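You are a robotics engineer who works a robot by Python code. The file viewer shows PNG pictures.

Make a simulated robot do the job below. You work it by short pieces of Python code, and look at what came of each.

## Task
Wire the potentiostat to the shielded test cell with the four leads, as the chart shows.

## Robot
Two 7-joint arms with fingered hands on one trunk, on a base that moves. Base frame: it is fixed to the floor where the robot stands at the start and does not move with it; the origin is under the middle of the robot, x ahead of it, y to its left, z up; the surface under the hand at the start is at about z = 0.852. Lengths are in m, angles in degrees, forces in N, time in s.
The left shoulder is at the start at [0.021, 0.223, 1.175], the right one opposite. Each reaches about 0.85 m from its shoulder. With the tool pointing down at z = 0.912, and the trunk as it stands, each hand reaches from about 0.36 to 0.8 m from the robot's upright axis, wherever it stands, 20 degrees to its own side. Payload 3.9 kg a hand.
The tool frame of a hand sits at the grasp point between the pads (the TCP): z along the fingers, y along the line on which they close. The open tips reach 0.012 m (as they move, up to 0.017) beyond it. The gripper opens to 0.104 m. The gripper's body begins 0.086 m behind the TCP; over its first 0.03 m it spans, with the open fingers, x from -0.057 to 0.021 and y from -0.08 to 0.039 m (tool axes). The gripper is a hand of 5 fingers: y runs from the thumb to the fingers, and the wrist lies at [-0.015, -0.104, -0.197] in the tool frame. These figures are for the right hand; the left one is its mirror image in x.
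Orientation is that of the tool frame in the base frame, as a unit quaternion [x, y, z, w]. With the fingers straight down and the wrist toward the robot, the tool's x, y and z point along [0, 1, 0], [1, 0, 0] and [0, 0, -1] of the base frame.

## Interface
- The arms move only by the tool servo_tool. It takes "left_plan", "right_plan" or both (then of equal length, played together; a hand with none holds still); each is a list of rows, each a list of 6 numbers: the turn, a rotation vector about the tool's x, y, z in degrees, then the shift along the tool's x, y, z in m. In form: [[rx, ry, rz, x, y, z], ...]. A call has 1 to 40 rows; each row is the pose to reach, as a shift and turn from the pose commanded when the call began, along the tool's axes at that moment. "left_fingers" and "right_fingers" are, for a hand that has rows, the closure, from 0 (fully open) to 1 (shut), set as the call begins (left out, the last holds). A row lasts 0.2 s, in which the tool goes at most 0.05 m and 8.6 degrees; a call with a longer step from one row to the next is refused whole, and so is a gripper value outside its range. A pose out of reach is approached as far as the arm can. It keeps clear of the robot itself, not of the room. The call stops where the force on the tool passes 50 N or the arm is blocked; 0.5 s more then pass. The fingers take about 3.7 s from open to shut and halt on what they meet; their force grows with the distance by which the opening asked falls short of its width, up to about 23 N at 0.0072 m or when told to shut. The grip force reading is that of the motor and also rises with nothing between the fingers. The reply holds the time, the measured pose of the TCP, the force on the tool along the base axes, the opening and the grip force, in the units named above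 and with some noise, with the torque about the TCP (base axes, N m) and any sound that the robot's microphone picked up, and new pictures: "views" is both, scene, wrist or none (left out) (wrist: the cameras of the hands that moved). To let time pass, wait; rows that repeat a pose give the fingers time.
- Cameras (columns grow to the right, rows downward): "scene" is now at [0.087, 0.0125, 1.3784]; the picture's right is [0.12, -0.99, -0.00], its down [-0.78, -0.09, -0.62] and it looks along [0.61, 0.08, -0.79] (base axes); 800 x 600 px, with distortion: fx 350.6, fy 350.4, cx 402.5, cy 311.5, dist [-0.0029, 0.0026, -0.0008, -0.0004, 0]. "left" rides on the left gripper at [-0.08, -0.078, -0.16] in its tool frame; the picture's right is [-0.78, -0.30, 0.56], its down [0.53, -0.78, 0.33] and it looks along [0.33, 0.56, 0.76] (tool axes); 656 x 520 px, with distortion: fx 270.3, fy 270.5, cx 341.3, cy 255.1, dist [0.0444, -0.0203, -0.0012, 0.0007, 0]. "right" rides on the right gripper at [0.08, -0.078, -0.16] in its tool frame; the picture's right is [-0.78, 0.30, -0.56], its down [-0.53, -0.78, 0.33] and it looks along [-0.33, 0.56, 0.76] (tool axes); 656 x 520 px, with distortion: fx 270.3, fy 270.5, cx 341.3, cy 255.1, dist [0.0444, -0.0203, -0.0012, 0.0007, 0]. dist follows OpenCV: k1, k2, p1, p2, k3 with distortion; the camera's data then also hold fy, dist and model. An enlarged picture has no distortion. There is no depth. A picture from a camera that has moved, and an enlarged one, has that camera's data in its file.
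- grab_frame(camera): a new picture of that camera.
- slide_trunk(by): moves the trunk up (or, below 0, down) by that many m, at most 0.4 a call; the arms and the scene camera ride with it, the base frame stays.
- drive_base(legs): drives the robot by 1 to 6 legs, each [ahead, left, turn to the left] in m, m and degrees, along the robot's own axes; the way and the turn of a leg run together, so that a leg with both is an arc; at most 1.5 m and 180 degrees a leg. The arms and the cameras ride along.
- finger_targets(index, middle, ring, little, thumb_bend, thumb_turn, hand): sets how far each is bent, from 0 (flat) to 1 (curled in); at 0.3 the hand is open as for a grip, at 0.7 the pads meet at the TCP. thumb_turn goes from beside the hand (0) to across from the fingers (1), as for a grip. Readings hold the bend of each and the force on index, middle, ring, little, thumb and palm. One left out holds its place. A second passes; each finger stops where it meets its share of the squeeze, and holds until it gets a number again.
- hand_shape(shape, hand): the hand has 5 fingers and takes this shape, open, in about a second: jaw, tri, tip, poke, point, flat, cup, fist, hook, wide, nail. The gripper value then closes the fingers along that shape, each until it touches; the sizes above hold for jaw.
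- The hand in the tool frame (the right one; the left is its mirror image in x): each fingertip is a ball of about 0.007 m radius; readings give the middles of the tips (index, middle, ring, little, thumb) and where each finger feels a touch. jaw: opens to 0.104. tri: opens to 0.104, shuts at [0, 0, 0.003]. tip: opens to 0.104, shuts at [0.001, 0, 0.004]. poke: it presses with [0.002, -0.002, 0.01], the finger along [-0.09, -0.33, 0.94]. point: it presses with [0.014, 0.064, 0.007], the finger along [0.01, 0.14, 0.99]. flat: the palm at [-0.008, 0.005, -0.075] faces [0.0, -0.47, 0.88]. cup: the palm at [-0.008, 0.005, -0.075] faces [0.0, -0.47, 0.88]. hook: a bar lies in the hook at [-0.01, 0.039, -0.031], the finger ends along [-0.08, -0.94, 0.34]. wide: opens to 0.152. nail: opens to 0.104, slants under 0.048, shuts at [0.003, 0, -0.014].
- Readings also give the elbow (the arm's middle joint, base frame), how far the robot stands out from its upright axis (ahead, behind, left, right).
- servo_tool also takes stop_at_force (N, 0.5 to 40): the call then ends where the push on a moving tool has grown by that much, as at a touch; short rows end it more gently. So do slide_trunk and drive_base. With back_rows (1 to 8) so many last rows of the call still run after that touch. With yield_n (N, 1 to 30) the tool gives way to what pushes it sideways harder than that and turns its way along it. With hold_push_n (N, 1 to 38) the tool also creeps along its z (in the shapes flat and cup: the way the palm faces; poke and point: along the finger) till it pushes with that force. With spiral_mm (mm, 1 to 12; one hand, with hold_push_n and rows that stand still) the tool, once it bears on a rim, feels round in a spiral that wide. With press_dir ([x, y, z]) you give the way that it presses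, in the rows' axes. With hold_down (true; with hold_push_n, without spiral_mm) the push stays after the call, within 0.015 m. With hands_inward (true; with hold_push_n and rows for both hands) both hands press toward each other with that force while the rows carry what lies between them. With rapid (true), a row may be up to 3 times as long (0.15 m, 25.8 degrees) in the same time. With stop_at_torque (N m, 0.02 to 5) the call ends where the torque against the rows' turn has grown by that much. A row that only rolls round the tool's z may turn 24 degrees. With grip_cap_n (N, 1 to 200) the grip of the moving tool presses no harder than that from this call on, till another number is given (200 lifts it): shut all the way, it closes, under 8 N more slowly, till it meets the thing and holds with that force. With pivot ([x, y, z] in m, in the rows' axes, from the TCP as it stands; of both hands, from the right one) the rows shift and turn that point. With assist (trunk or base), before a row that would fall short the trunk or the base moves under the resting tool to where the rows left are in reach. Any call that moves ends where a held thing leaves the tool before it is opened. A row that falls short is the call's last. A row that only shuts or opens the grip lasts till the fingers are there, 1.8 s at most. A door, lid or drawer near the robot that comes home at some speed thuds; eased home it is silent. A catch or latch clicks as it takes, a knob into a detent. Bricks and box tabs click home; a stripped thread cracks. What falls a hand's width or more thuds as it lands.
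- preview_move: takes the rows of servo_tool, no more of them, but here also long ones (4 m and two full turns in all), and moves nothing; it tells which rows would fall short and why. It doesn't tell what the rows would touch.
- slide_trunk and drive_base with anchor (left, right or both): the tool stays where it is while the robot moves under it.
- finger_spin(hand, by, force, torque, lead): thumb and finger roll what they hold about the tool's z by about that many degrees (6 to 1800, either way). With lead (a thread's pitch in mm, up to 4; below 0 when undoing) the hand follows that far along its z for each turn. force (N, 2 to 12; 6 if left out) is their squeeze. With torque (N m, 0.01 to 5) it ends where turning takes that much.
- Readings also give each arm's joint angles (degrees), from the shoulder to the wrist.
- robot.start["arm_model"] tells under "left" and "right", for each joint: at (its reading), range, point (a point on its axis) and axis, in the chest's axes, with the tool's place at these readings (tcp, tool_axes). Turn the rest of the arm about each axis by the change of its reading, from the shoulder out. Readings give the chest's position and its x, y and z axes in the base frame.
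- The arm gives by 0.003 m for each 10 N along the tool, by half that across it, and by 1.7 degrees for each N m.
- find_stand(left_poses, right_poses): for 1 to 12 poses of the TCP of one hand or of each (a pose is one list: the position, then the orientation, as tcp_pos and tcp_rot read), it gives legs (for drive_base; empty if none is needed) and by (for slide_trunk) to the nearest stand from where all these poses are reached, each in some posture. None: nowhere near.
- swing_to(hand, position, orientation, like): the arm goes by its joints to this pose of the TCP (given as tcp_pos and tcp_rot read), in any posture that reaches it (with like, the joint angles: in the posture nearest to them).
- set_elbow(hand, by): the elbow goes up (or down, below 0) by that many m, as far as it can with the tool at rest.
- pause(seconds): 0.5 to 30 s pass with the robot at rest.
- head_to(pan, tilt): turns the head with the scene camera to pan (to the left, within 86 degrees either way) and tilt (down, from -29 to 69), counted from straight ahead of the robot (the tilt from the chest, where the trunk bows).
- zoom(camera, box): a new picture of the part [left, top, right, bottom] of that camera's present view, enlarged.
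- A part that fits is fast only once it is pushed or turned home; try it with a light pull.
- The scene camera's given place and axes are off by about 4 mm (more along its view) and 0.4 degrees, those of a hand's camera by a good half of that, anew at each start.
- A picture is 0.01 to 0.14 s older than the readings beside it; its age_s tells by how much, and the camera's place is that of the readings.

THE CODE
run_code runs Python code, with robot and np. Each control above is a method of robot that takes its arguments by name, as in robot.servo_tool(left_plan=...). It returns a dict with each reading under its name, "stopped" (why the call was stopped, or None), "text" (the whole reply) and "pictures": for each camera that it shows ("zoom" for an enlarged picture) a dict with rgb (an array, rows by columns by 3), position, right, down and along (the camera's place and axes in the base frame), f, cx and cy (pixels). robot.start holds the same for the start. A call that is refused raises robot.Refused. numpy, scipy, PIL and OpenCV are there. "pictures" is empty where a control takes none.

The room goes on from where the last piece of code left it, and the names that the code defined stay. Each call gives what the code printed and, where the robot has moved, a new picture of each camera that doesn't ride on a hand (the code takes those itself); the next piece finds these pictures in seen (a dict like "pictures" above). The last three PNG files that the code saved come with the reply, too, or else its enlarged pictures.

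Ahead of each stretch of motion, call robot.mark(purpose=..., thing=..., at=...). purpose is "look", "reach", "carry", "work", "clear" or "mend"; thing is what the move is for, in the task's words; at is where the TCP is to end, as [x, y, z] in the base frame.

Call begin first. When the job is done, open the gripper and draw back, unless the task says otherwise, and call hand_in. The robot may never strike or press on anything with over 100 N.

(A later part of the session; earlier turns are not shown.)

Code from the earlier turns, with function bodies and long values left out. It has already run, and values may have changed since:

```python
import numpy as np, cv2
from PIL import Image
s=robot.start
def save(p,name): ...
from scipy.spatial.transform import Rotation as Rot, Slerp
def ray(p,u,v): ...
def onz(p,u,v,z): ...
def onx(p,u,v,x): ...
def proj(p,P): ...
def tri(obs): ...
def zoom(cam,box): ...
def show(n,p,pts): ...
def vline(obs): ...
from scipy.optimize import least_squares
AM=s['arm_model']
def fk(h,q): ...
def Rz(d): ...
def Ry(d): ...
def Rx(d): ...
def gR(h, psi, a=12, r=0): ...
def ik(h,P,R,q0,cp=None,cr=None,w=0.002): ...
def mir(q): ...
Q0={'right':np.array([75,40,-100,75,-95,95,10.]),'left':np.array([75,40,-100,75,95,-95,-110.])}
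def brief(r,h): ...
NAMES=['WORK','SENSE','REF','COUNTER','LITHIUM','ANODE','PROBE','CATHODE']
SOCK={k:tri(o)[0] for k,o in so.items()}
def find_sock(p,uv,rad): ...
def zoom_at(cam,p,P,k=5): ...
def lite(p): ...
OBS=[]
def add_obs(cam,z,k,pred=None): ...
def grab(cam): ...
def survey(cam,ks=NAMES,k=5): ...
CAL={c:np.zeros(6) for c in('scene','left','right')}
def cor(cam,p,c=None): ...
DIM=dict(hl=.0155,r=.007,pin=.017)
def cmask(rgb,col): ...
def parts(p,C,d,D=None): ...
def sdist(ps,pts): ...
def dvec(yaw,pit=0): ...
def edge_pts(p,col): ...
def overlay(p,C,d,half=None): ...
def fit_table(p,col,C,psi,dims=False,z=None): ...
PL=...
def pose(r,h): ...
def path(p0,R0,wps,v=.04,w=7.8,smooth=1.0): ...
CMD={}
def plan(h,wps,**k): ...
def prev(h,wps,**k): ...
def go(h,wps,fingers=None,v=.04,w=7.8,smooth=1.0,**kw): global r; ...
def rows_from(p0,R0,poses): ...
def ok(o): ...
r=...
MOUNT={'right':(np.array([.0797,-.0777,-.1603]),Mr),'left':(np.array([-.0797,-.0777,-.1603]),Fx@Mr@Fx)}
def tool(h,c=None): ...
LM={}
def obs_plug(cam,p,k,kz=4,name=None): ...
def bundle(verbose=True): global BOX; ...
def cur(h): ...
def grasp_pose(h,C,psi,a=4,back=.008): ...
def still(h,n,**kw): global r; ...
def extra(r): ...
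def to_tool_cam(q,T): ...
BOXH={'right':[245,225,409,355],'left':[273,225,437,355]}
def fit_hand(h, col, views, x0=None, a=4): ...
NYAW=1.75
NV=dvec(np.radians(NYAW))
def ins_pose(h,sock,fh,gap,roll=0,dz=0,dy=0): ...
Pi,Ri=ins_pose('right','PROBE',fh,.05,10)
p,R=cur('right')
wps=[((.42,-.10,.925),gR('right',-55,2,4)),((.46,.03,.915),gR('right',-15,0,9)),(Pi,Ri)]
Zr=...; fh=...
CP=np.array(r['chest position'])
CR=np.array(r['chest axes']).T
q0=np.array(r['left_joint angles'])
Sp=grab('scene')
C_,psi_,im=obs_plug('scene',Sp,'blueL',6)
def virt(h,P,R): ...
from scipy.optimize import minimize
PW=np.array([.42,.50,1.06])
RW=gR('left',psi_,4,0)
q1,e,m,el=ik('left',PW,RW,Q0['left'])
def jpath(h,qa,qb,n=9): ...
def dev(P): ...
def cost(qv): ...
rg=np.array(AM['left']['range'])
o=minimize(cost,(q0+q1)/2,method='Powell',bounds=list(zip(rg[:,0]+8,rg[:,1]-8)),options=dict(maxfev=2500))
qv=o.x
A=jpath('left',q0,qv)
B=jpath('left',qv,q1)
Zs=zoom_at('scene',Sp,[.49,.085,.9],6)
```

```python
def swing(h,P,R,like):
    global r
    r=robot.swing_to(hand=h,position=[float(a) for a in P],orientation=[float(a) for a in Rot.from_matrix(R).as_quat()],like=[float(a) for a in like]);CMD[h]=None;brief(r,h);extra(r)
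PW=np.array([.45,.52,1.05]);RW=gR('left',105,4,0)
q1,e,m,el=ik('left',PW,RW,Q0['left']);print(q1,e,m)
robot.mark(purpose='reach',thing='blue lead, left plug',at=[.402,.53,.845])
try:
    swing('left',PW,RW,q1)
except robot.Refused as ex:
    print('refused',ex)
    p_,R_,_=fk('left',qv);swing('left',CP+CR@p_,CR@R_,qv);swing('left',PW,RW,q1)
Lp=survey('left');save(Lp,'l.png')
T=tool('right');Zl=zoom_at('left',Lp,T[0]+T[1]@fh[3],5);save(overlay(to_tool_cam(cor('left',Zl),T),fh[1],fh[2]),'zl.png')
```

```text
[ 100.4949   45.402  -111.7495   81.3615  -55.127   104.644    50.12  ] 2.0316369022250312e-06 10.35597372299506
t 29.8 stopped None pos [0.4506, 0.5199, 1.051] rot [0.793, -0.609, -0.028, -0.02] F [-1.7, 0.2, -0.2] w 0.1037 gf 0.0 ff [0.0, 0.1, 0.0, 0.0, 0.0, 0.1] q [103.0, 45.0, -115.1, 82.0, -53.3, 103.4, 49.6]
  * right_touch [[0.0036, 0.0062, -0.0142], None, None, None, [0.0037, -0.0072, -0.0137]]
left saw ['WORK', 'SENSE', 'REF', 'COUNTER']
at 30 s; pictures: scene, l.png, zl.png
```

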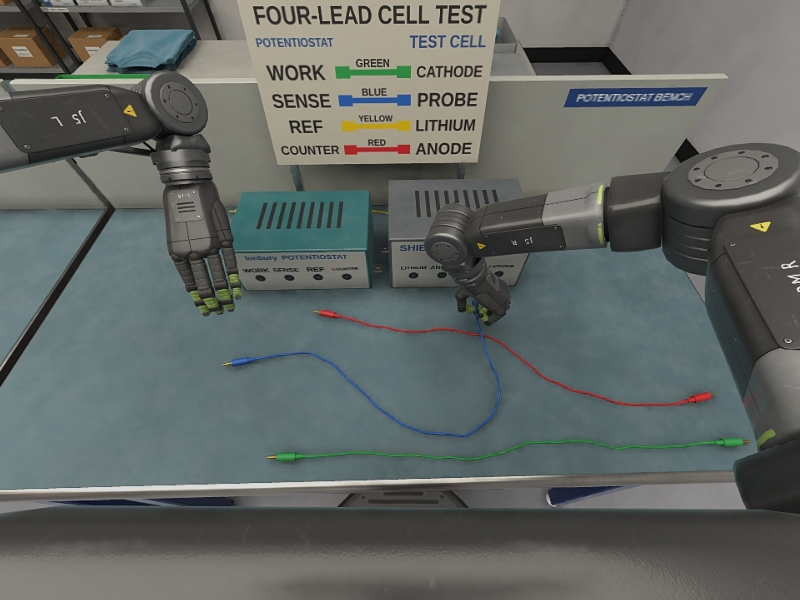

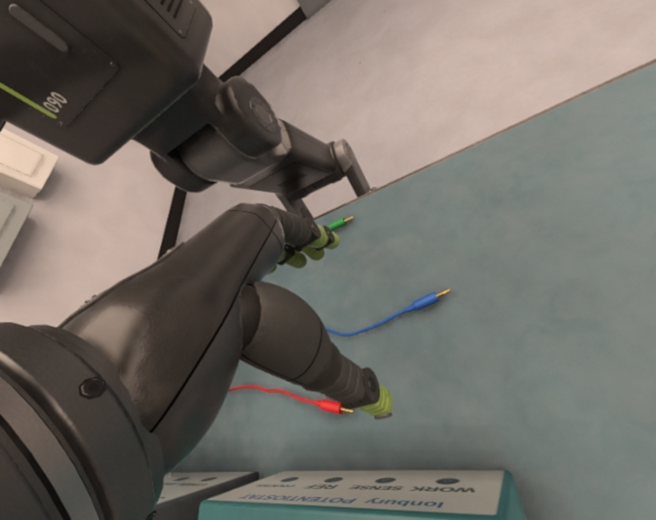

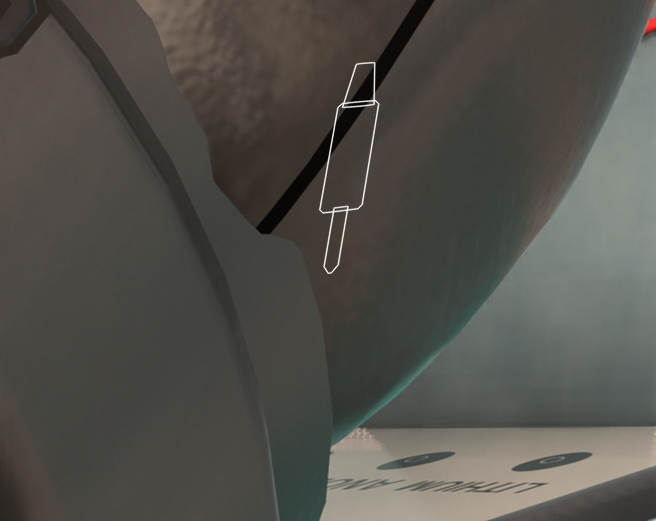

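```python
import os,glob,json
Sp=survey('scene');Rp=grab('right')
for k in('redR','greenR'):obs_plug('right',Rp,k,5,k)
obs_plug('left',Lp,'blueL',5,'blueL1');obs_plug('scene',Sp,'blueL',6,'blueL1')
_ls=least_squares
import inspect
def bundle(verbose=True):
    global BOX
    lk=list(LM)
    def socks(x):
        S={}
        for b in range(2):
            cx,cy,cz,yaw,pitch=x[18+5*b:23+5*b]
            for i in range(4):S[NAMES[4*b+i]]=np.array([cx,cy,cz])+(1.5-i)*pitch*np.array([-np.sin(yaw),np.cos(yaw),0])
        for i,k in enumerate(lk):S[k]=np.array([x[29+2*i],x[30+2*i],x[28]])
        return S
    pre=[]
    for cam,p,k,u,v in OBS:
        A=np.array([p['right'],p['down'],p['along']]).T;o,d=ray(p,u,v);pre.append((list(CAL).index(cam),A,o,A.T@d,k))
    I=np.array([a[0] for a in pre]);A=np.array([a[1] for a in pre]);O=np.array([a[2] for a in pre]);D=np.array([a[3] for a in pre])
    def f(x):
        S=socks(x);Rs=np.array([cv2.Rodrigues(x[6*i+3:6*i+6].copy())[0] for i in range(3)]);ts=x[:18].reshape(3,6)[:,:3]
        w=np.array([S[a[4]] for a in pre])-O-np.einsum('nij,nj->ni',A,ts[I]);dd=np.einsum('nij,njk,nk->ni',A,Rs[I],D)
        res=np.cross(dd,w)/(0.00015+0.0003*np.linalg.norm(w,axis=1))[:,None]
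        return np.r_[res.ravel(),(x[28]-.858)/.0003,x[:6]/[.003,.003,.005,.006,.006,.006],x[6:12]/[.002,.002,.004,.004,.004,.004],x[12:18]/[.002,.002,.004,.004,.004,.004]]
    x0=np.r_[np.concatenate(list(CAL.values())),BOX.ravel(),.858,np.ravel([LM[k][:2] for k in lk])]
    o=least_squares(f,x0,x_scale=1e-3,loss='soft_l1',f_scale=1.5);x=o.x
    sd=np.sqrt(np.diag(np.linalg.pinv(o.jac.T@o.jac)))
    for i,c in enumerate(CAL):CAL[c]=x[6*i:6*i+6]
    S=socks(x);SOCK.update({k:S[k] for k in NAMES});LM.update({k:S[k] for k in lk});BOX=x[18:28].reshape(2,5)
    e=np.linalg.norm(o.fun[:-19].reshape(-1,3),axis=1)
    print('n',len(OBS),'rms',np.sqrt((e**2).mean()).round(2),'max',e.max().round(2),'plug z',x[28].round(4))
    if verbose:
        for c in CAL:print(c,CAL[c][:3]*1000,np.degrees(CAL[c][3:]))
        print(BOX,'\nsd',sd[18:29]*1000)
    return e
e=bundle();print(e.round(1))
fs=sorted(glob.glob('*zoom*.png'));print(fs[-45:]);print(Image.open(fs[-1]).info)
```

```text
scene saw ['WORK', 'SENSE', 'REF', 'COUNTER', 'LITHIUM', 'ANODE']
right redR [ 0.3359 -0.3147  0.858 ] -76.9 0.18
right greenR [ 0.2581 -0.3286  0.858 ] -88.0 0.24
left blueL [0.4024 0.5363 0.858 ] 102.6 0.23
scene blueL [0.4018 0.5382 0.858 ] 102.5 0.25
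n 60 rms 0.58 max 1.67 plug z 0.858
scene [-2.9291  2.102  -1.8602] [-0.2684 -0.1129 -0.1919]
left [2.1748 0.54   5.2088] [ 0.1454 -0.2012  0.1211]
right [ 0.5227  2.1702 -3.8657] [-0.0847 -0.0777 -0.0912]
[[0.5788 0.4364 0.8957 0.0301 0.0602]
 [0.5884 0.1157 0.896  0.0302 0.0601]] 
sd [0.3099 0.2543 0.4875 1.2108 0.0744 0.3764 0.2728 0.555  1.5425 0.0858 0.2982]
[0.4 0.3 0.5 0.6 0.4 0.5 0.7 0.3 0.1 0.2 0.2 0.2 0.4 0.4 0.6 0.8 0.7 0.7 0.3 0.8 0.9 0.7 0.4 0.3 0.2 0.1 0.2 0.2 0.3 0.5 0.5 0.4 0.5 0.7 1.7 1.5 1.1 1.  0.3
 0.2 0.3 0.5 0.6 0.2 0.4 0.6 0.1 0.1 0.3 0.3 0.4 0.4 0.4 0.2 0.3 0.2 0.6 0.4 0.7 1.1]
[]
Traceback (most recent call last):
  File "code22", line 39, in <module>
    fs=sorted(glob.glob('*zoom*.png'));print(fs[-45:]);print(Image.open(fs[-1]).info)
                                                                        ~~^^^^
IndexError: list index out of range
at 30 s; pictures: 137_zoom.png, 138_zoom.png, 139_zoom.png
```

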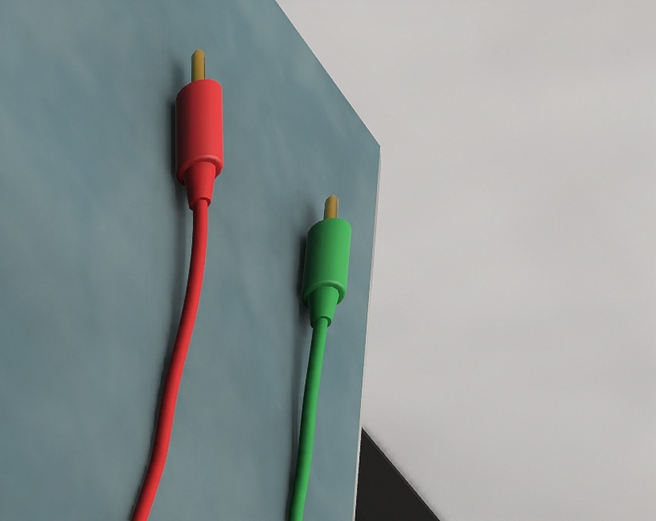

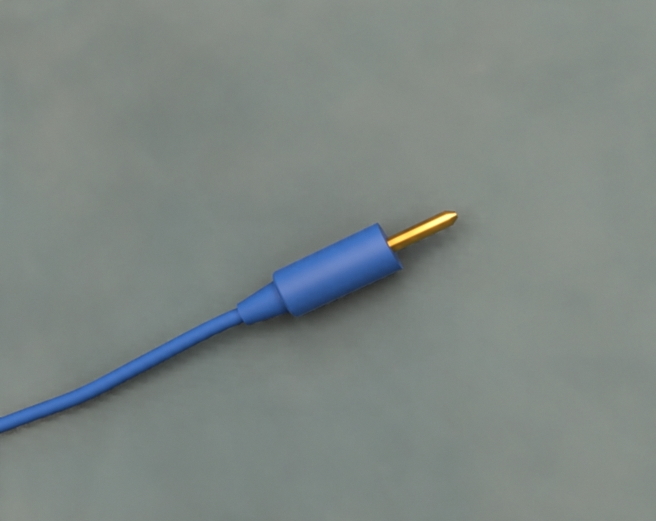

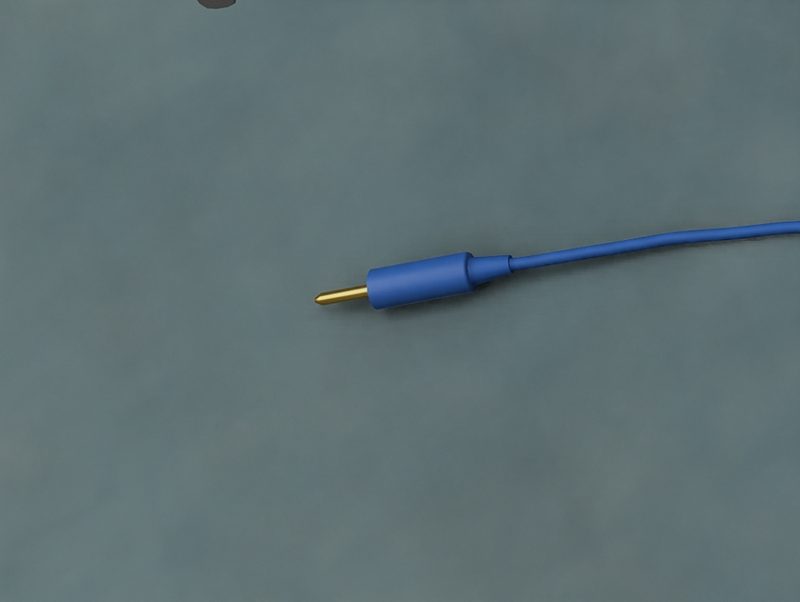

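```python
from scipy.ndimage import map_coordinates
def pin_proj(p,X):
    X=X-p['position'];z=X@p['along'];return np.stack([p['cx']+p['f']*(X@p['right'])/z,p['cy']+p['f']*(X@p['down'])/z],-1)
def model_pts(p,C,d,D,face):
    hl,rr,pn=D;v=p['position']-C;a=v-d*(v@d);L=np.linalg.norm(a);a/=L;b=np.cross(d,a);X=[];Tn=[]
    for rad,ss in((rr,np.linspace(-hl+.002,hl-.001,22)),(.002,np.linspace(hl+.004,hl+pn-.0035,10))):
        c=rad/L
        for sg in(1,-1):
            for s_ in ss:X.append(C+d*s_+rad*(a*c+sg*b*np.sqrt(1-c*c)));Tn.append(d)
    def arc(s_,rad,degs):
        for t in np.radians(degs):X.append(C+d*s_+rad*(a*np.cos(t)+b*np.sin(t)));Tn.append(-a*np.sin(t)+b*np.cos(t))
    arc(hl,rr,np.linspace(-70,70,17))
    if face:
        arc(hl,rr,np.r_[np.linspace(110,150,7),np.linspace(210,250,7)]);arc(hl,.002,np.linspace(-40,40,7));arc(-hl+.0003,rr-.0003,np.linspace(-50,50,11))
    else:arc(-hl+.0003,rr-.0003,np.linspace(-50,50,11))
    for k in(-1,0,1,-.5,.5):X.append(C+d*(hl+pn)+b*.0003*k);Tn.append(b)
    return np.array(X),np.array(Tn)
def edge_fit(views,x0,unpack,prior=lambda x:[],scale=None,gates=(1.5,1.,.6,.4,.3)):
    x=np.array(x0,float);labs=[cv2.GaussianBlur(cv2.cvtColor(v['rgb'],cv2.COLOR_RGB2LAB).astype(np.float32)*np.float32([.7,1.3,1.3]),(0,0),.8) for v in views]
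    for gate in gates:
        C,d,D=unpack(x);data=[]
        for v,lab in zip(views,labs):
            face=(v['position']-C-d*D[0])@d>.01;mm=v['f']*.001/((C-v['position'])@v['along'])
            X,Tn=model_pts(v,C,d,D,face);u=pin_proj(v,X);t=pin_proj(v,X+Tn*1e-5)-u;t/=np.linalg.norm(t,axis=1)[:,None];n=t[:,::-1]*[1,-1]
            g=max(gate*mm,2.5);o=np.arange(-g,g+.01,.25)
            pr=0
            for k in(-1.5,0,1.5):
                q=u[:,None]+n[:,None]*o[None,:,None]+t[:,None]*k
                pr=pr+np.stack([map_coordinates(lab[...,c],[q[...,1],q[...,0]],order=1,mode='nearest') for c in range(3)],-1)/3
            from scipy.ndimage import gaussian_filter1d
            G=np.linalg.norm(gaussian_filter1d(pr,2,axis=1,order=1,mode='nearest'),axis=2)*4
            j=G.argmax(1);good=(G.max(1)>1.2)&(j>1)&(j<len(o)-2);data.append((v,face,u+n*o[j][:,None],n,good,mm))
        def f(x):
            C,d,D=unpack(x);res=[]
            for v,face,e,n,good,mm in data:
                rs=((pin_proj(v,model_pts(v,C,d,D,face)[0])-e)*n).sum(1)[good];c=max(gate*mm/3,.7)
                res.append(np.sign(rs)*c*np.sqrt(np.log1p((rs/c)**2))/1.5)
            return np.r_[np.concatenate(res),prior(x)]
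        o=least_squares(f,x,x_scale=scale,max_nfev=15);x=o.x
    C,d,D=unpack(x);ims=[]
    for v,face,e,n,good,mm in data:
        u=pin_proj(v,model_pts(v,C,d,D,face)[0]);c0=pin_proj(v,C+d*.008);k=min(3,560/(62*mm));M=np.array([[k,0,300-k*c0[0]],[0,k,250-k*c0[1]]])
        im=cv2.warpAffine(v['rgb'],M,(600,500),flags=cv2.INTER_CUBIC)
        for a_,g_ in zip(u,good):cv2.circle(im,tuple(np.round((M@np.r_[a_,1])*16).astype(int).tolist()),16,(255,255,255) if g_ else(255,0,255),-1,cv2.LINE_AA,4)
        ims.append(im)
    return x,np.sqrt(np.diag(np.linalg.pinv(o.jac.T@o.jac))),np.median(np.abs(o.fun))*1.5,ims
ims=[]
for cam,p,k in(('scene',Sp,'greenL'),('scene',Sp,'blueL'),('left',Lp,'blueL'),('scene',Sp,'redL')):
    z=cor(cam,zoom_at(cam,p,PL[k][0],6));C_,ps,_,_=fit_table(z,k[:-1],*PL[k],z=.8583)
    x,sd,e,im=edge_fit([z],[C_[0],C_[1],np.radians(ps),.016,.0062,.0175],lambda x:(np.array([x[0],x[1],.8583]),dvec(x[2]),x[3:]),scale=[.001,.001,.03,.001,.001,.001]);print(cam,k,x[:2],np.degrees(x[2]),x[3:]*1000,e);ims+=im
save(np.vstack([np.hstack(ims[:2]),np.hstack(ims[2:])]),'o.png')
```

```text
scene greenL [0.2313 0.416 ] 92.05285043913857 [15.1059  6.4068 17.463 ] 0.017322122728452922
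scene blueL [0.4017 0.537 ] 102.63735724510296 [15.0763  6.385  17.6134] 0.026062101984210374
left blueL [0.4022 0.5377] 102.70541292270474 [14.9818  6.4375 17.9987] 0.24550509755447997
scene redL [0.5122 0.3839] 76.55726714341314 [15.0588  6.3283 17.1985] 0.03249358455863742
at 30 s; pictures: o.png
```

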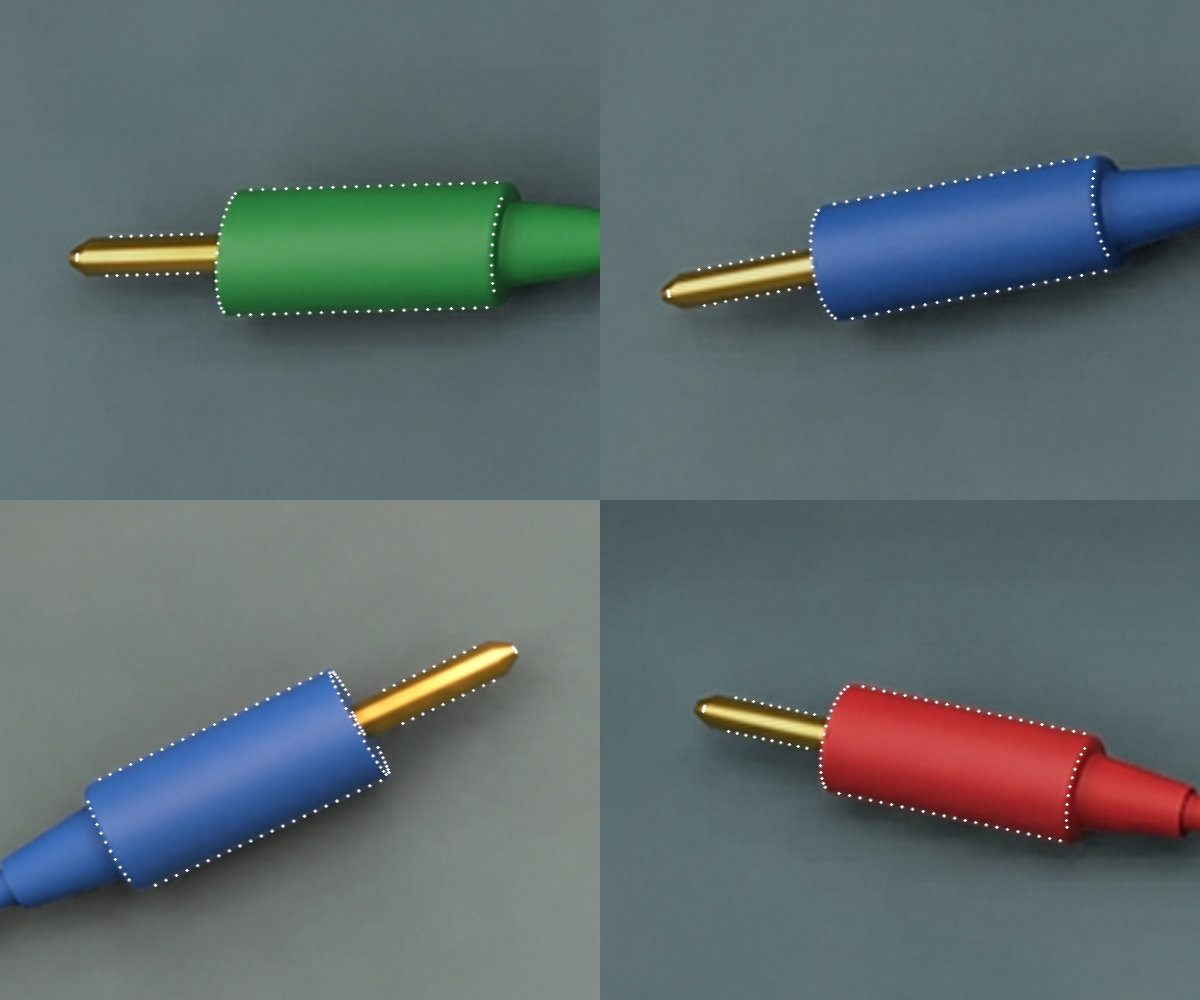

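```python
DIM.update(hl=.015,r=.00645,pin=.018);D3=(.015,.00645,.018);ZP=.8585
def obs_plug(cam,p,k,kz=4,name=None):
    z0=zoom_at(cam,p,PL[k][0],kz);z=cor(cam,z0)
    C_,ps,dm,e=fit_table(z,k[:-1],*PL[k],z=ZP)
    x,sd,e,im=edge_fit([z],[C_[0],C_[1],np.radians(ps)],lambda x:(np.array([x[0],x[1],ZP]),dvec(x[2]),D3),scale=[.001,.001,.03],gates=(1.2,.6,.3))
    C_=np.array([x[0],x[1],ZP]);ps=np.degrees(x[2])
    if name is not None:
        u,v=proj(z,C_)[0];OBS.append((cam,lite(z0),name,u,v));LM.setdefault(name,C_)
    print(cam,k,C_,round(ps,1),round(e,2));return C_,ps,im[0]
OBS=OBS[:-4]
for k in('redR','greenR'):obs_plug('right',Rp,k,5,k);obs_plug('scene',Sp,k,6,k)
obs_plug('left',Lp,'blueL',5,'blueL1');obs_plug('scene',Sp,'blueL',6,'blueL1')
bundle.__code__=bundle.__code__.replace(co_consts=tuple((c.replace(co_consts=tuple(.8585 if k==.858 else k for k in c.co_consts)) if hasattr(c,'co_consts') else c) for c in bundle.__code__.co_consts))
e=bundle()
BOX6={'right':[272,245,382,332],'left':[296,245,406,332]}
def held(h,col,extra_views=(),x0=None):
    T=tool(h);sg=1 if h=='right' else -1;mid=np.array(r[h+'_fingertips'])[[0,4]].mean(0)
    z=cor(h,zoom_at(h,grab(h),T[0]+T[1]@(mid+[sg*.014,-.002,0]),6))
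    if x0 is None:x0=fit_hand(h,col,[z])[0]
    un=lambda x:(x[:3],dvec(x[3],x[4])*[sg,1,1],D3)
    def prior(x):
        C,d,_=un(x);at=C+d*((mid-C)@d);return [(at[1]-mid[1])*1000/1.,(at[2]-mid[2])*1000/1.5]
    vs=[to_tool_cam(v,T) for v in [z]+list(extra_views)];best=None
    for dp in(0,5,-5):
        xx=np.array(x0)+np.radians([0,0,0,dp*.47,dp*.88])
        o=edge_fit(vs,xx,un,prior,scale=[.001]*3+[.03]*2,gates=(1.,.6,.4,.3))
        if best is None or o[2]<best[2]:best=o
    x,sd,e,ims=best;C,d,_=un(x);tip=C+d*.033
    print('HELD C',(C*1000).round(1),'yaw %.1f pitch %.1f'%tuple(np.degrees(x[3:])),'tip',(tip*1000).round(1),'res px',round(e,2),'sd',(sd[:3]*1000).round(1),np.degrees(sd[3:]).round(1),'mid',mid*1000)
    save(np.hstack(ims),'o.png');return x,C,d,tip
fh=held('right','blue')
T=tool('right');Zs=cor('scene',zoom_at('scene',Sp,[.49,.085,.9],6));v=to_tool_cam(Zs,T)
im=overlay(v,fh[1],fh[2],110);save(cv2.resize(im,None,fx=4,fy=4,interpolation=cv2.INTER_CUBIC),'zs.png')
```

```text
right redR [ 0.3379 -0.3092  0.8585] -75.7 0.4
scene redR [ 0.3367 -0.3099  0.8585] -76.8 0.28
right greenR [ 0.2604 -0.3237  0.8585] -87.1 0.25
scene greenR [ 0.2595 -0.3245  0.8585] -87.9 0.33
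left blueL [0.4023 0.5377 0.8585] 102.6 0.26
scene blueL [0.4016 0.5369 0.8585] 102.7 0.25
n 62 rms 0.55 max 1.67 plug z 0.8585
scene [-3.1068  1.6891 -2.5647] [-0.2712 -0.1015 -0.187 ]
left [1.9528 0.6773 4.7075] [ 0.1822 -0.2222  0.1111]
right [ 0.8602  1.9741 -4.4611] [-0.0804 -0.0724 -0.088 ]
[[0.5789 0.4365 0.8964 0.0301 0.0602]
 [0.5884 0.1157 0.8967 0.0302 0.0601]] 
sd [0.3095 0.2534 0.4814 1.2048 0.0741 0.3746 0.2711 0.5516 1.5369 0.0855 0.2972]
in hand: C [  9.1  -1.1 -12.8] yaw -2.1 pitch 6.7 tip [41.9 -2.3 -9. ] res 0.08 [942]
HELD C [  9.2  -1.5 -13.6] yaw -3.8 pitch 3.6 tip [ 42.   -3.7 -11.5] res px 0.16 sd [0.1 0.2 0.4] [0.2 0.3] mid [  3.    -1.2  -15.05]
at 30 s; pictures: o.png, zs.png
```

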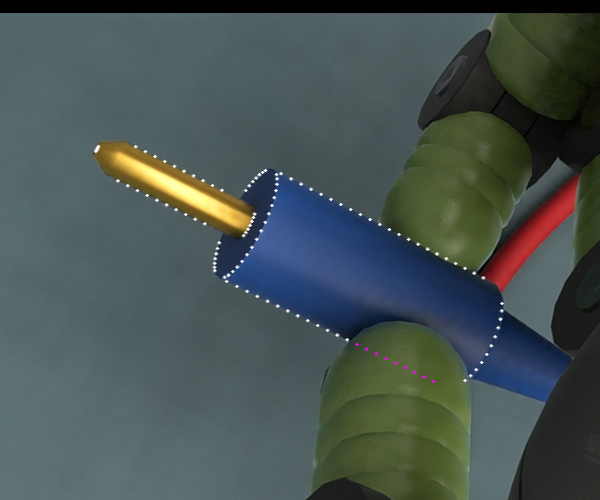

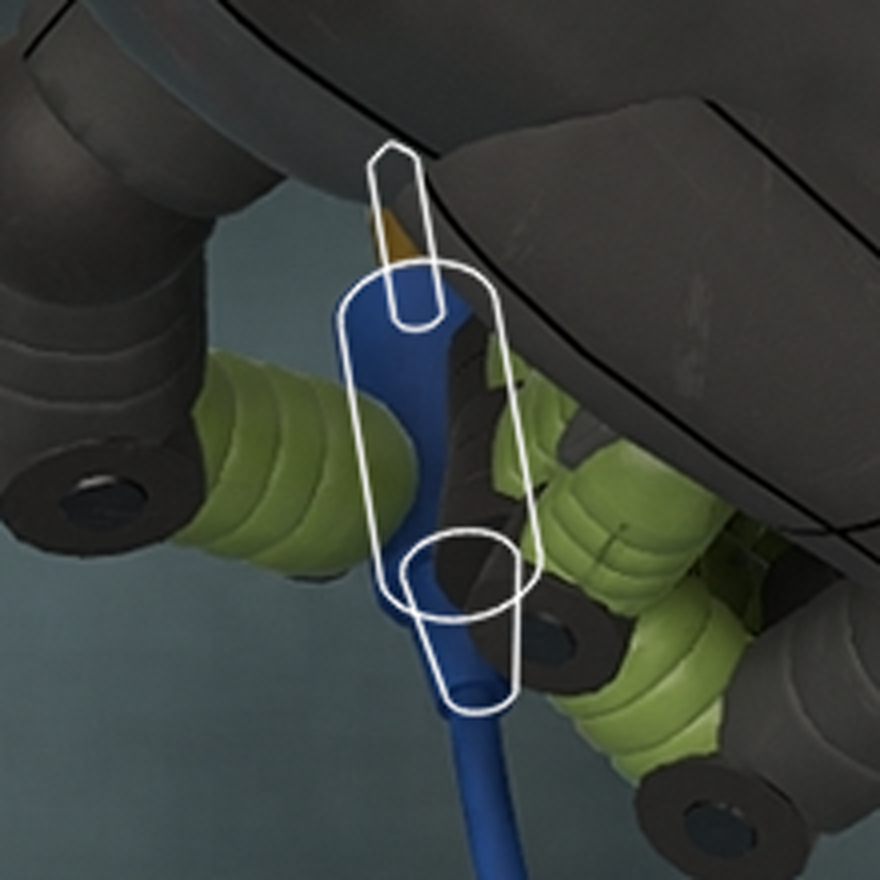

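```python
def status(h,sock,fh):
    p,R=tool(h);tip=p+R@fh[3];d=R@fh[2];e=Rz(NYAW).T@(tip-SOCK[sock])
    print('TIP in %.1f  left %.1f  up %.1f mm; yaw %.1f pitch %.1f'%(*(e*1000),np.degrees(np.arctan2(d[1],d[0]))-NYAW,np.degrees(np.arcsin(d[2]))));return e
Pi,Ri=ins_pose('right','PROBE',fh,.004,10)
robot.mark(purpose='carry',thing='blue lead, plug to PROBE',at=[float(a) for a in Pi])
CMD['right']=None
go('right',[(Pi-NV*.015,Ri),(Pi,Ri)],v=[.015,.01],smooth=.8,grip_cap_n=22)
print(r['right_fingertips'],r.get('right_touch'))
fh=held('right','blue',x0=fh[0]);status('right','PROBE',fh)
Zr=zoom('right',[215,195,439,375]);save(Zr,'zr.png')
Sp=grab('scene');Zs=zoom_at('scene',Sp,SOCK['PROBE']-NV*.03,6);save(Zs,'zs.png')
```

```text
t 31.3 stopped None pos [0.5425, 0.0871, 0.8829] rot [0.996, -0.018, 0.028, -0.088] F [0.6, 0.5, 0.5] w 0.0069 gf 22.0 ff [19.5, 0.0, 0.0, 0.0, 19.2, 0.0] q [86.8, 15.4, -118.5, 78.4, -100.5, 84.4, -19.6]
  err mm [-1.4  1.3  0.2] deg [ 0.04 -0.14  0.25]
[[0.0047, 0.0091, -0.0138], [-0.0091, -0.0018, -0.0577], [-0.0245, -0.0045, -0.0659], [-0.0372, -0.0057, -0.0712], [0.003, -0.0119, -0.0153]] [[0.0034, 0.0049, -0.0128], None, None, None, [0.0027, -0.0064, -0.0145]]
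HELD C [  8.4  -1.  -12.5] yaw 7.1 pitch 20.2 tip [39.1  2.8 -1.2] res px 0.37 sd [0.8 0.6 1. ] [2.8 4.1] mid [  3.85  -1.4  -14.55]
TIP in -7.2  left -3.0  up -11.7 mm; yaw -7.3 pitch -18.1
at 31 s; pictures: scene, o.png, zr.png, zs.png
```

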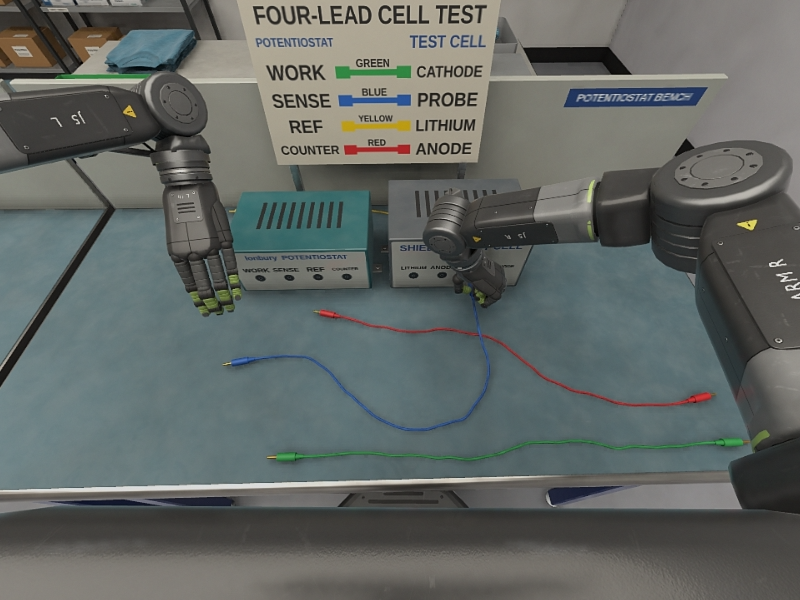

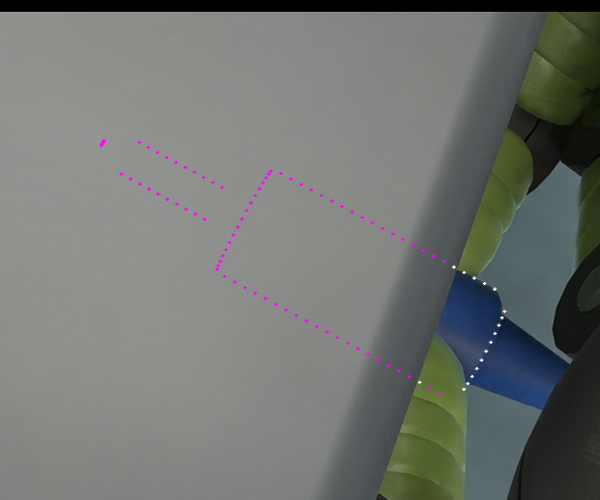

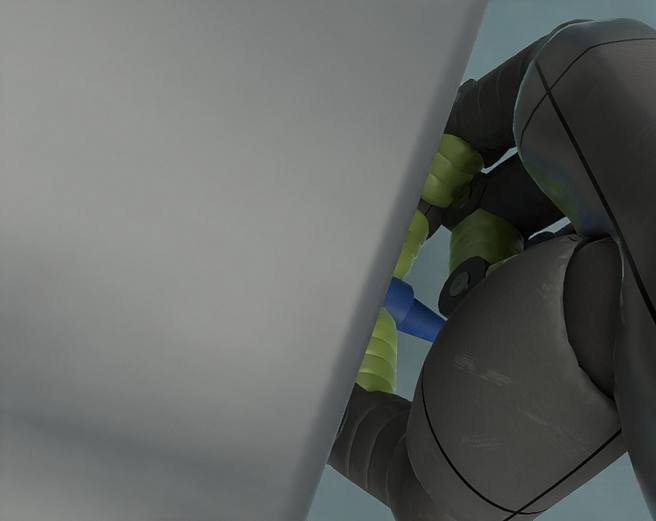

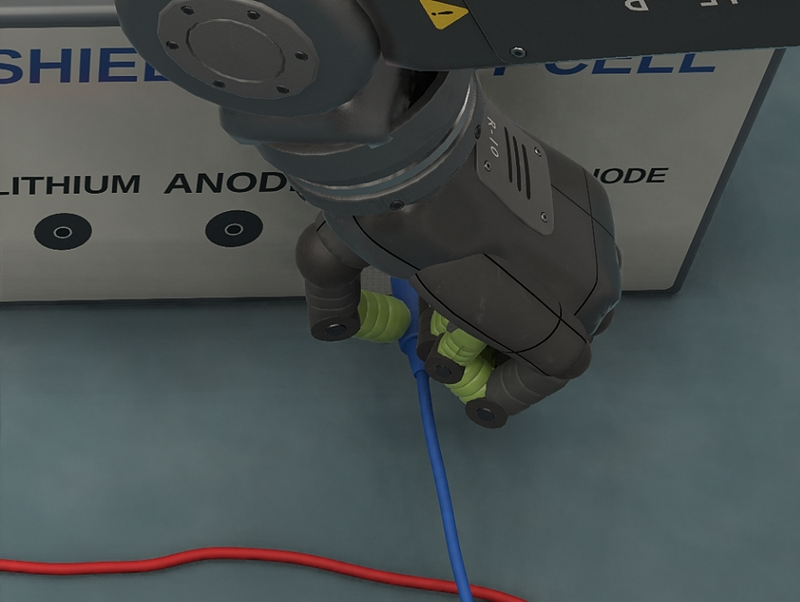

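```python
def mkfh(h,x):
    x=np.array(x,float);d=dvec(x[3],x[4])*[1 if h=='right' else -1,1,1];return x,x[:3],d,x[:3]+d*.033
fh=mkfh('right',[.0097,-.0016,-.0133,np.radians(-3.8),np.radians(3.6)])
e=status('right','PROBE',fh)
def feed(h,sock,fh,depth=.008,stop=4):
    e=status(h,sock,fh);p,R=tool(h);CMD[h]=None
    lat=Rz(NYAW)@np.array([0,-e[1],-e[2]])
    ds=[min(e[0]+.0015,-.0015)]+list(np.arange(0.0,depth+1e-6,.002))
    rows=rows_from(p,R,[(p+lat+NV*(s_-e[0]),R) for s_ in ds])
    still(h,0,rows=rows,stop_at_force=stop);return status(h,sock,fh)
robot.mark(purpose='work',thing='blue plug into PROBE',at=[float(a) for a in Pi+NV*.022])
e=feed('right','PROBE',fh);print(r['right_fingertips'],r['right_wrist_torque'])
Sp=grab('scene');Zs=zoom_at('scene',Sp,SOCK['PROBE']-NV*.03,6);save(overlay(to_tool_cam(cor('scene',Zs),tool('right')),fh[1],fh[2]),'zs.png')
```

```text
TIP in -4.0  left 1.5  up -0.5 mm; yaw 0.2 pitch 0.1
TIP in -4.0  left 1.5  up -0.5 mm; yaw 0.2 pitch 0.1
t 33.0 stopped None pos [0.5528, 0.0843, 0.8821] rot [0.996, -0.018, 0.028, -0.088] F [-3.2, 1.5, 0.4] w 0.0065 gf 21.8 ff [20.0, 0.0, 0.0, 0.0, 20.0, 0.0] q [86.4, 14.7, -118.3, 75.4, -100.3, 84.1, -21.9]
  meanF None tool [0.5536 0.0858 0.8826]
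  * right_touch [[0.0036, 0.0054, -0.0131], None, None, None, [0.0022, -0.0076, -0.0141]]
TIP in 6.3  left 0.1  up -0.2 mm; yaw 0.5 pitch 0.2
[[0.0047, 0.0091, -0.0138], [-0.0091, -0.0018, -0.0577], [-0.0245, -0.0045, -0.0659], [-0.0372, -0.0057, -0.0712], [0.0019, -0.0124, -0.0162]] [-0.03, -0.1, 0.03]
at 33 s; pictures: scene, zs.png
```

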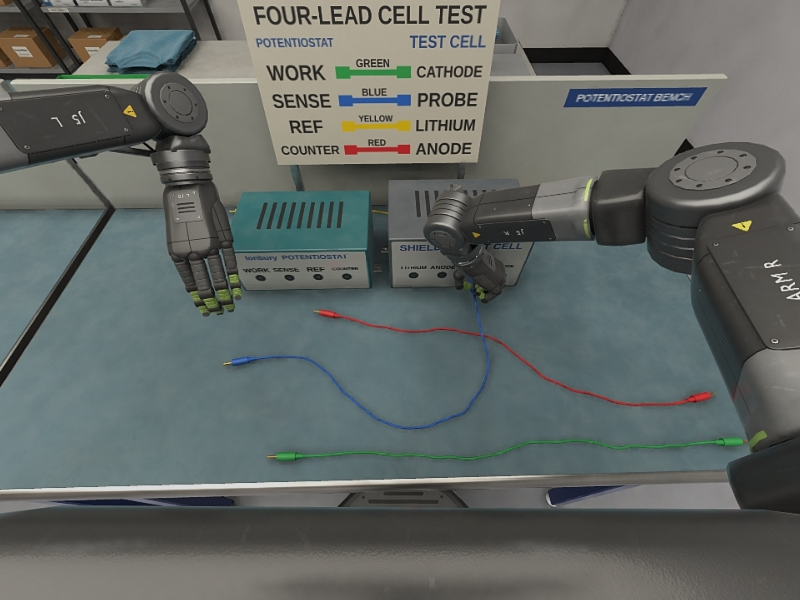

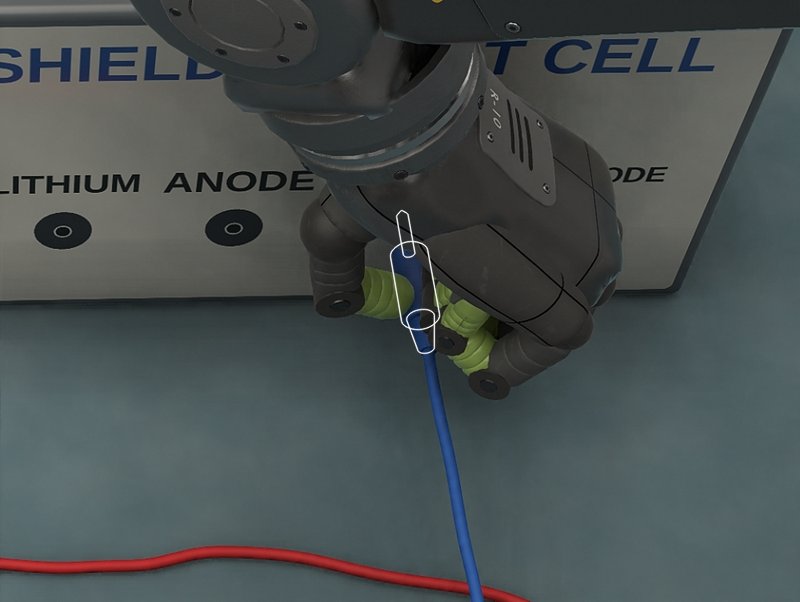

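```python
def push(h,sock,fh,to=.0215,stop=11,step=.003):
    p,R=tool(h);e=Rz(NYAW).T@(p+R@fh[3]-SOCK[sock]);L=to-e[0];n=max(int(np.ceil(abs(L)/step)),1)
    rows=rows_from(p,R,[(p+NV*L*(i+1)/n,R) for i in range(n)])
    still(h,0,rows=rows,stop_at_force=stop);print(r[h+'_fingertips'][0],r[h+'_fingertips'][4],r[h+'_wrist_torque']);return status(h,sock,fh)
def look_sock(h,sock,fh):
    Sp=grab('scene');Zs=zoom_at('scene',Sp,SOCK[sock]-NV*.03,6);v=to_tool_cam(cor('scene',Zs),tool(h))
    save(cv2.resize(overlay(v,fh[1],fh[2],200),None,fx=2,fy=2,interpolation=cv2.INTER_CUBIC),'zs.png')
e=push('right','PROBE',fh,to=.020);look_sock('right','PROBE',fh)
Zr=zoom('right',[280,170,504,350]);save(Zr,'zr.png')
```

```text
t 34.5 stopped None pos [0.5625, 0.0863, 0.8828] rot [0.996, -0.019, 0.027, -0.087] F [-11.9, -2.6, 1.5] w 0.0067 gf 22.1 ff [20.3, 0.0, 0.0, 0.0, 18.7, 0.1] q [85.9, 13.4, -118.0, 71.6, -99.7, 84.1, -24.3]
  meanF None tool [0.5641 0.0873 0.8824]
  * right_touch [[0.0034, 0.006, -0.0133], None, None, None, [0.002, -0.0072, -0.0149]]
[0.0021, 0.0101, -0.0137] [0.001, -0.0118, -0.016] [0.03, -0.17, -0.05]
TIP in 16.9  left 1.1  up -0.5 mm; yaw 0.1 pitch -0.0
at 34 s; pictures: scene, zs.png, zr.png
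```

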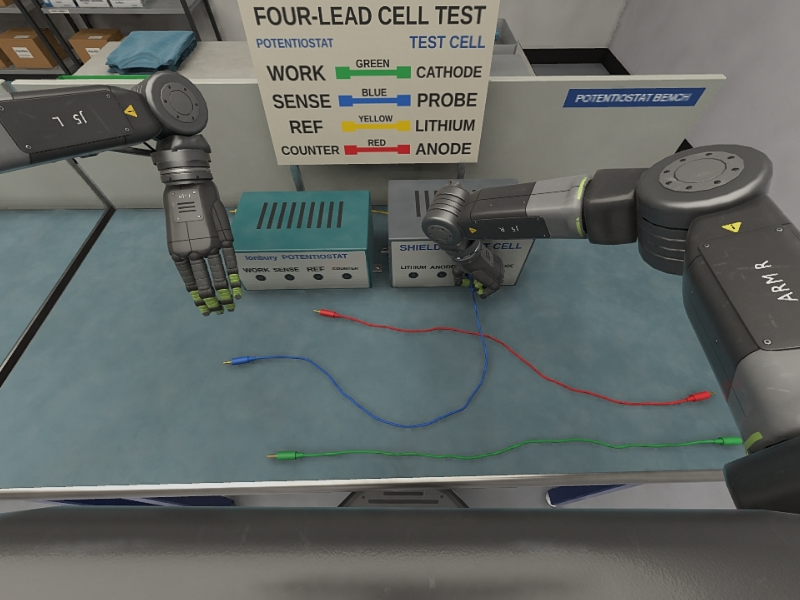

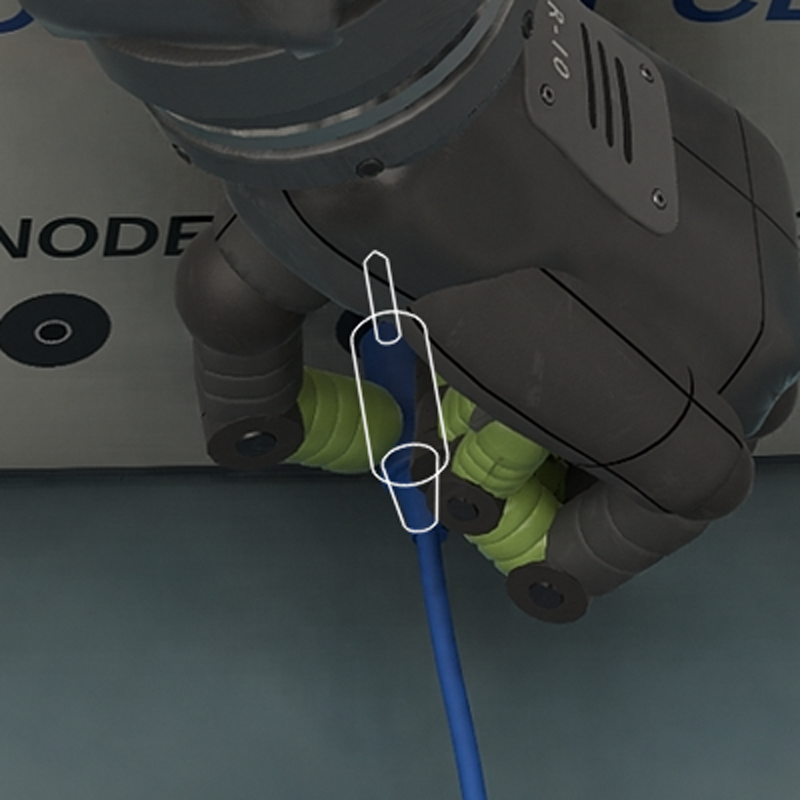

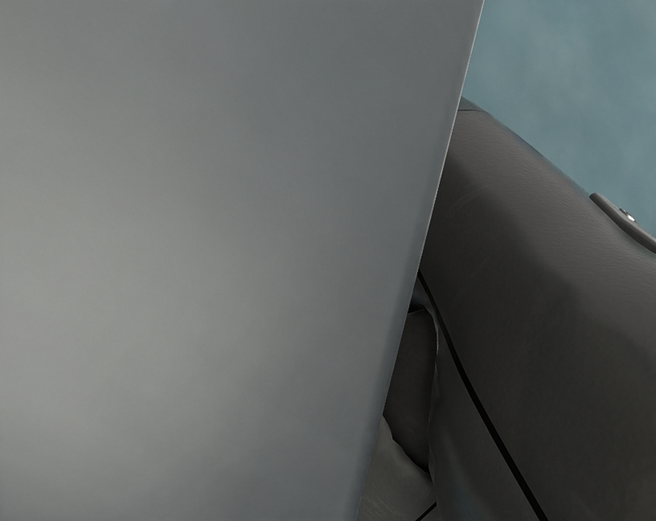

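```python
MID0={'right':np.array([.00385,-.0014,-.01455])}
def depth(h,sock,fh):
    p,R=tool(h);mid=np.array(r[h+'_fingertips'])[[0,4]].mean(0)
    e=Rz(NYAW).T@(p+R@(fh[3]+mid-MID0[h])-SOCK[sock]);print('  true tip mm',(e*1000).round(1));return e[0]
def nudge(h,ds,**kw):
    p,R=tool(h);still(h,0,rows=rows_from(p,R,[(p+NV*a,R) for a in ds]),**kw);print(r[h+'_fingertips'][0],r[h+'_fingertips'][4],r[h+'_wrist_torque'])
nudge('right',[.0015,.003,.0045],stop_at_force=9);depth('right','PROBE',fh);look_sock('right','PROBE',fh)
```

```text
t 35.3 stopped None pos [0.567, 0.088, 0.8833] rot [0.996, -0.019, 0.027, -0.087] F [-14.3, -0.5, 1.8] w 0.007 gf 22.0 ff [19.6, 0.0, 0.0, 0.1, 19.2, 0.1] q [85.7, 13.0, -117.9, 70.2, -99.5, 84.1, -25.2]
  meanF None tool [0.5678 0.0863 0.8833]
  * right_touch [[0.0036, 0.006, -0.0127], None, None, None, [0.0014, -0.0066, -0.0132]]
  * heard snap
[0.0021, 0.0101, -0.0137] [0.001, -0.0118, -0.016] [0.02, -0.21, -0.08]
  true tip mm [18.2 -0.4  0.5]
at 35 s; pictures: scene, zs.png
```

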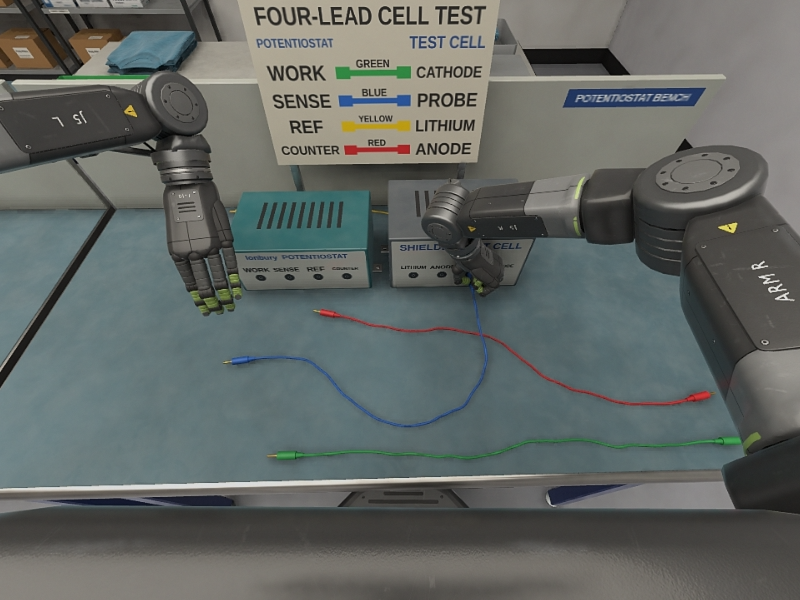

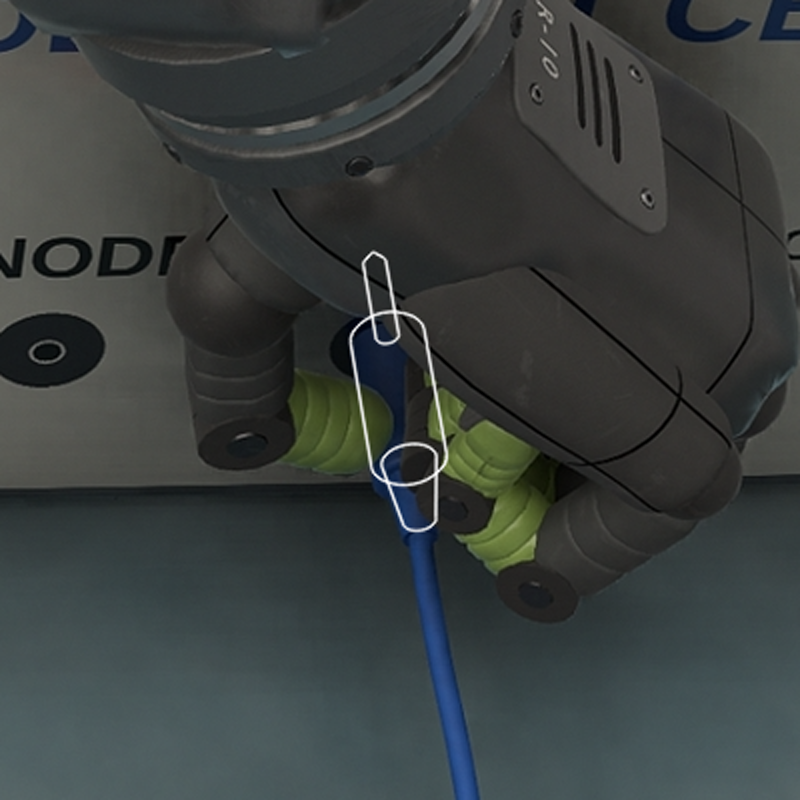

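```python
nudge('right',[-.004,-.007,-.009]);depth('right','PROBE',fh)
```

```text
t 36.8 stopped None pos [0.5648, 0.086, 0.8845] rot [0.995, -0.019, 0.03, -0.088] F [3.6, -0.2, -0.1] w 0.007 gf 22.1 ff [20.7, 0.0, 0.0, 0.1, 20.3, 0.0] q [86.2, 13.9, -118.0, 72.8, -100.1, 84.0, -23.6]
  meanF None tool [0.5651 0.0874 0.8833]
  * right_touch [[0.0031, 0.0045, -0.0132], None, None, None, [0.0024, -0.0069, -0.0136]]
[0.0039, 0.0092, -0.0134] [0.0028, -0.0117, -0.0152] [0.01, 0.01, 0.05]
  true tip mm [17.3  1.1  0.3]
at 37 s; pictures: scene
```

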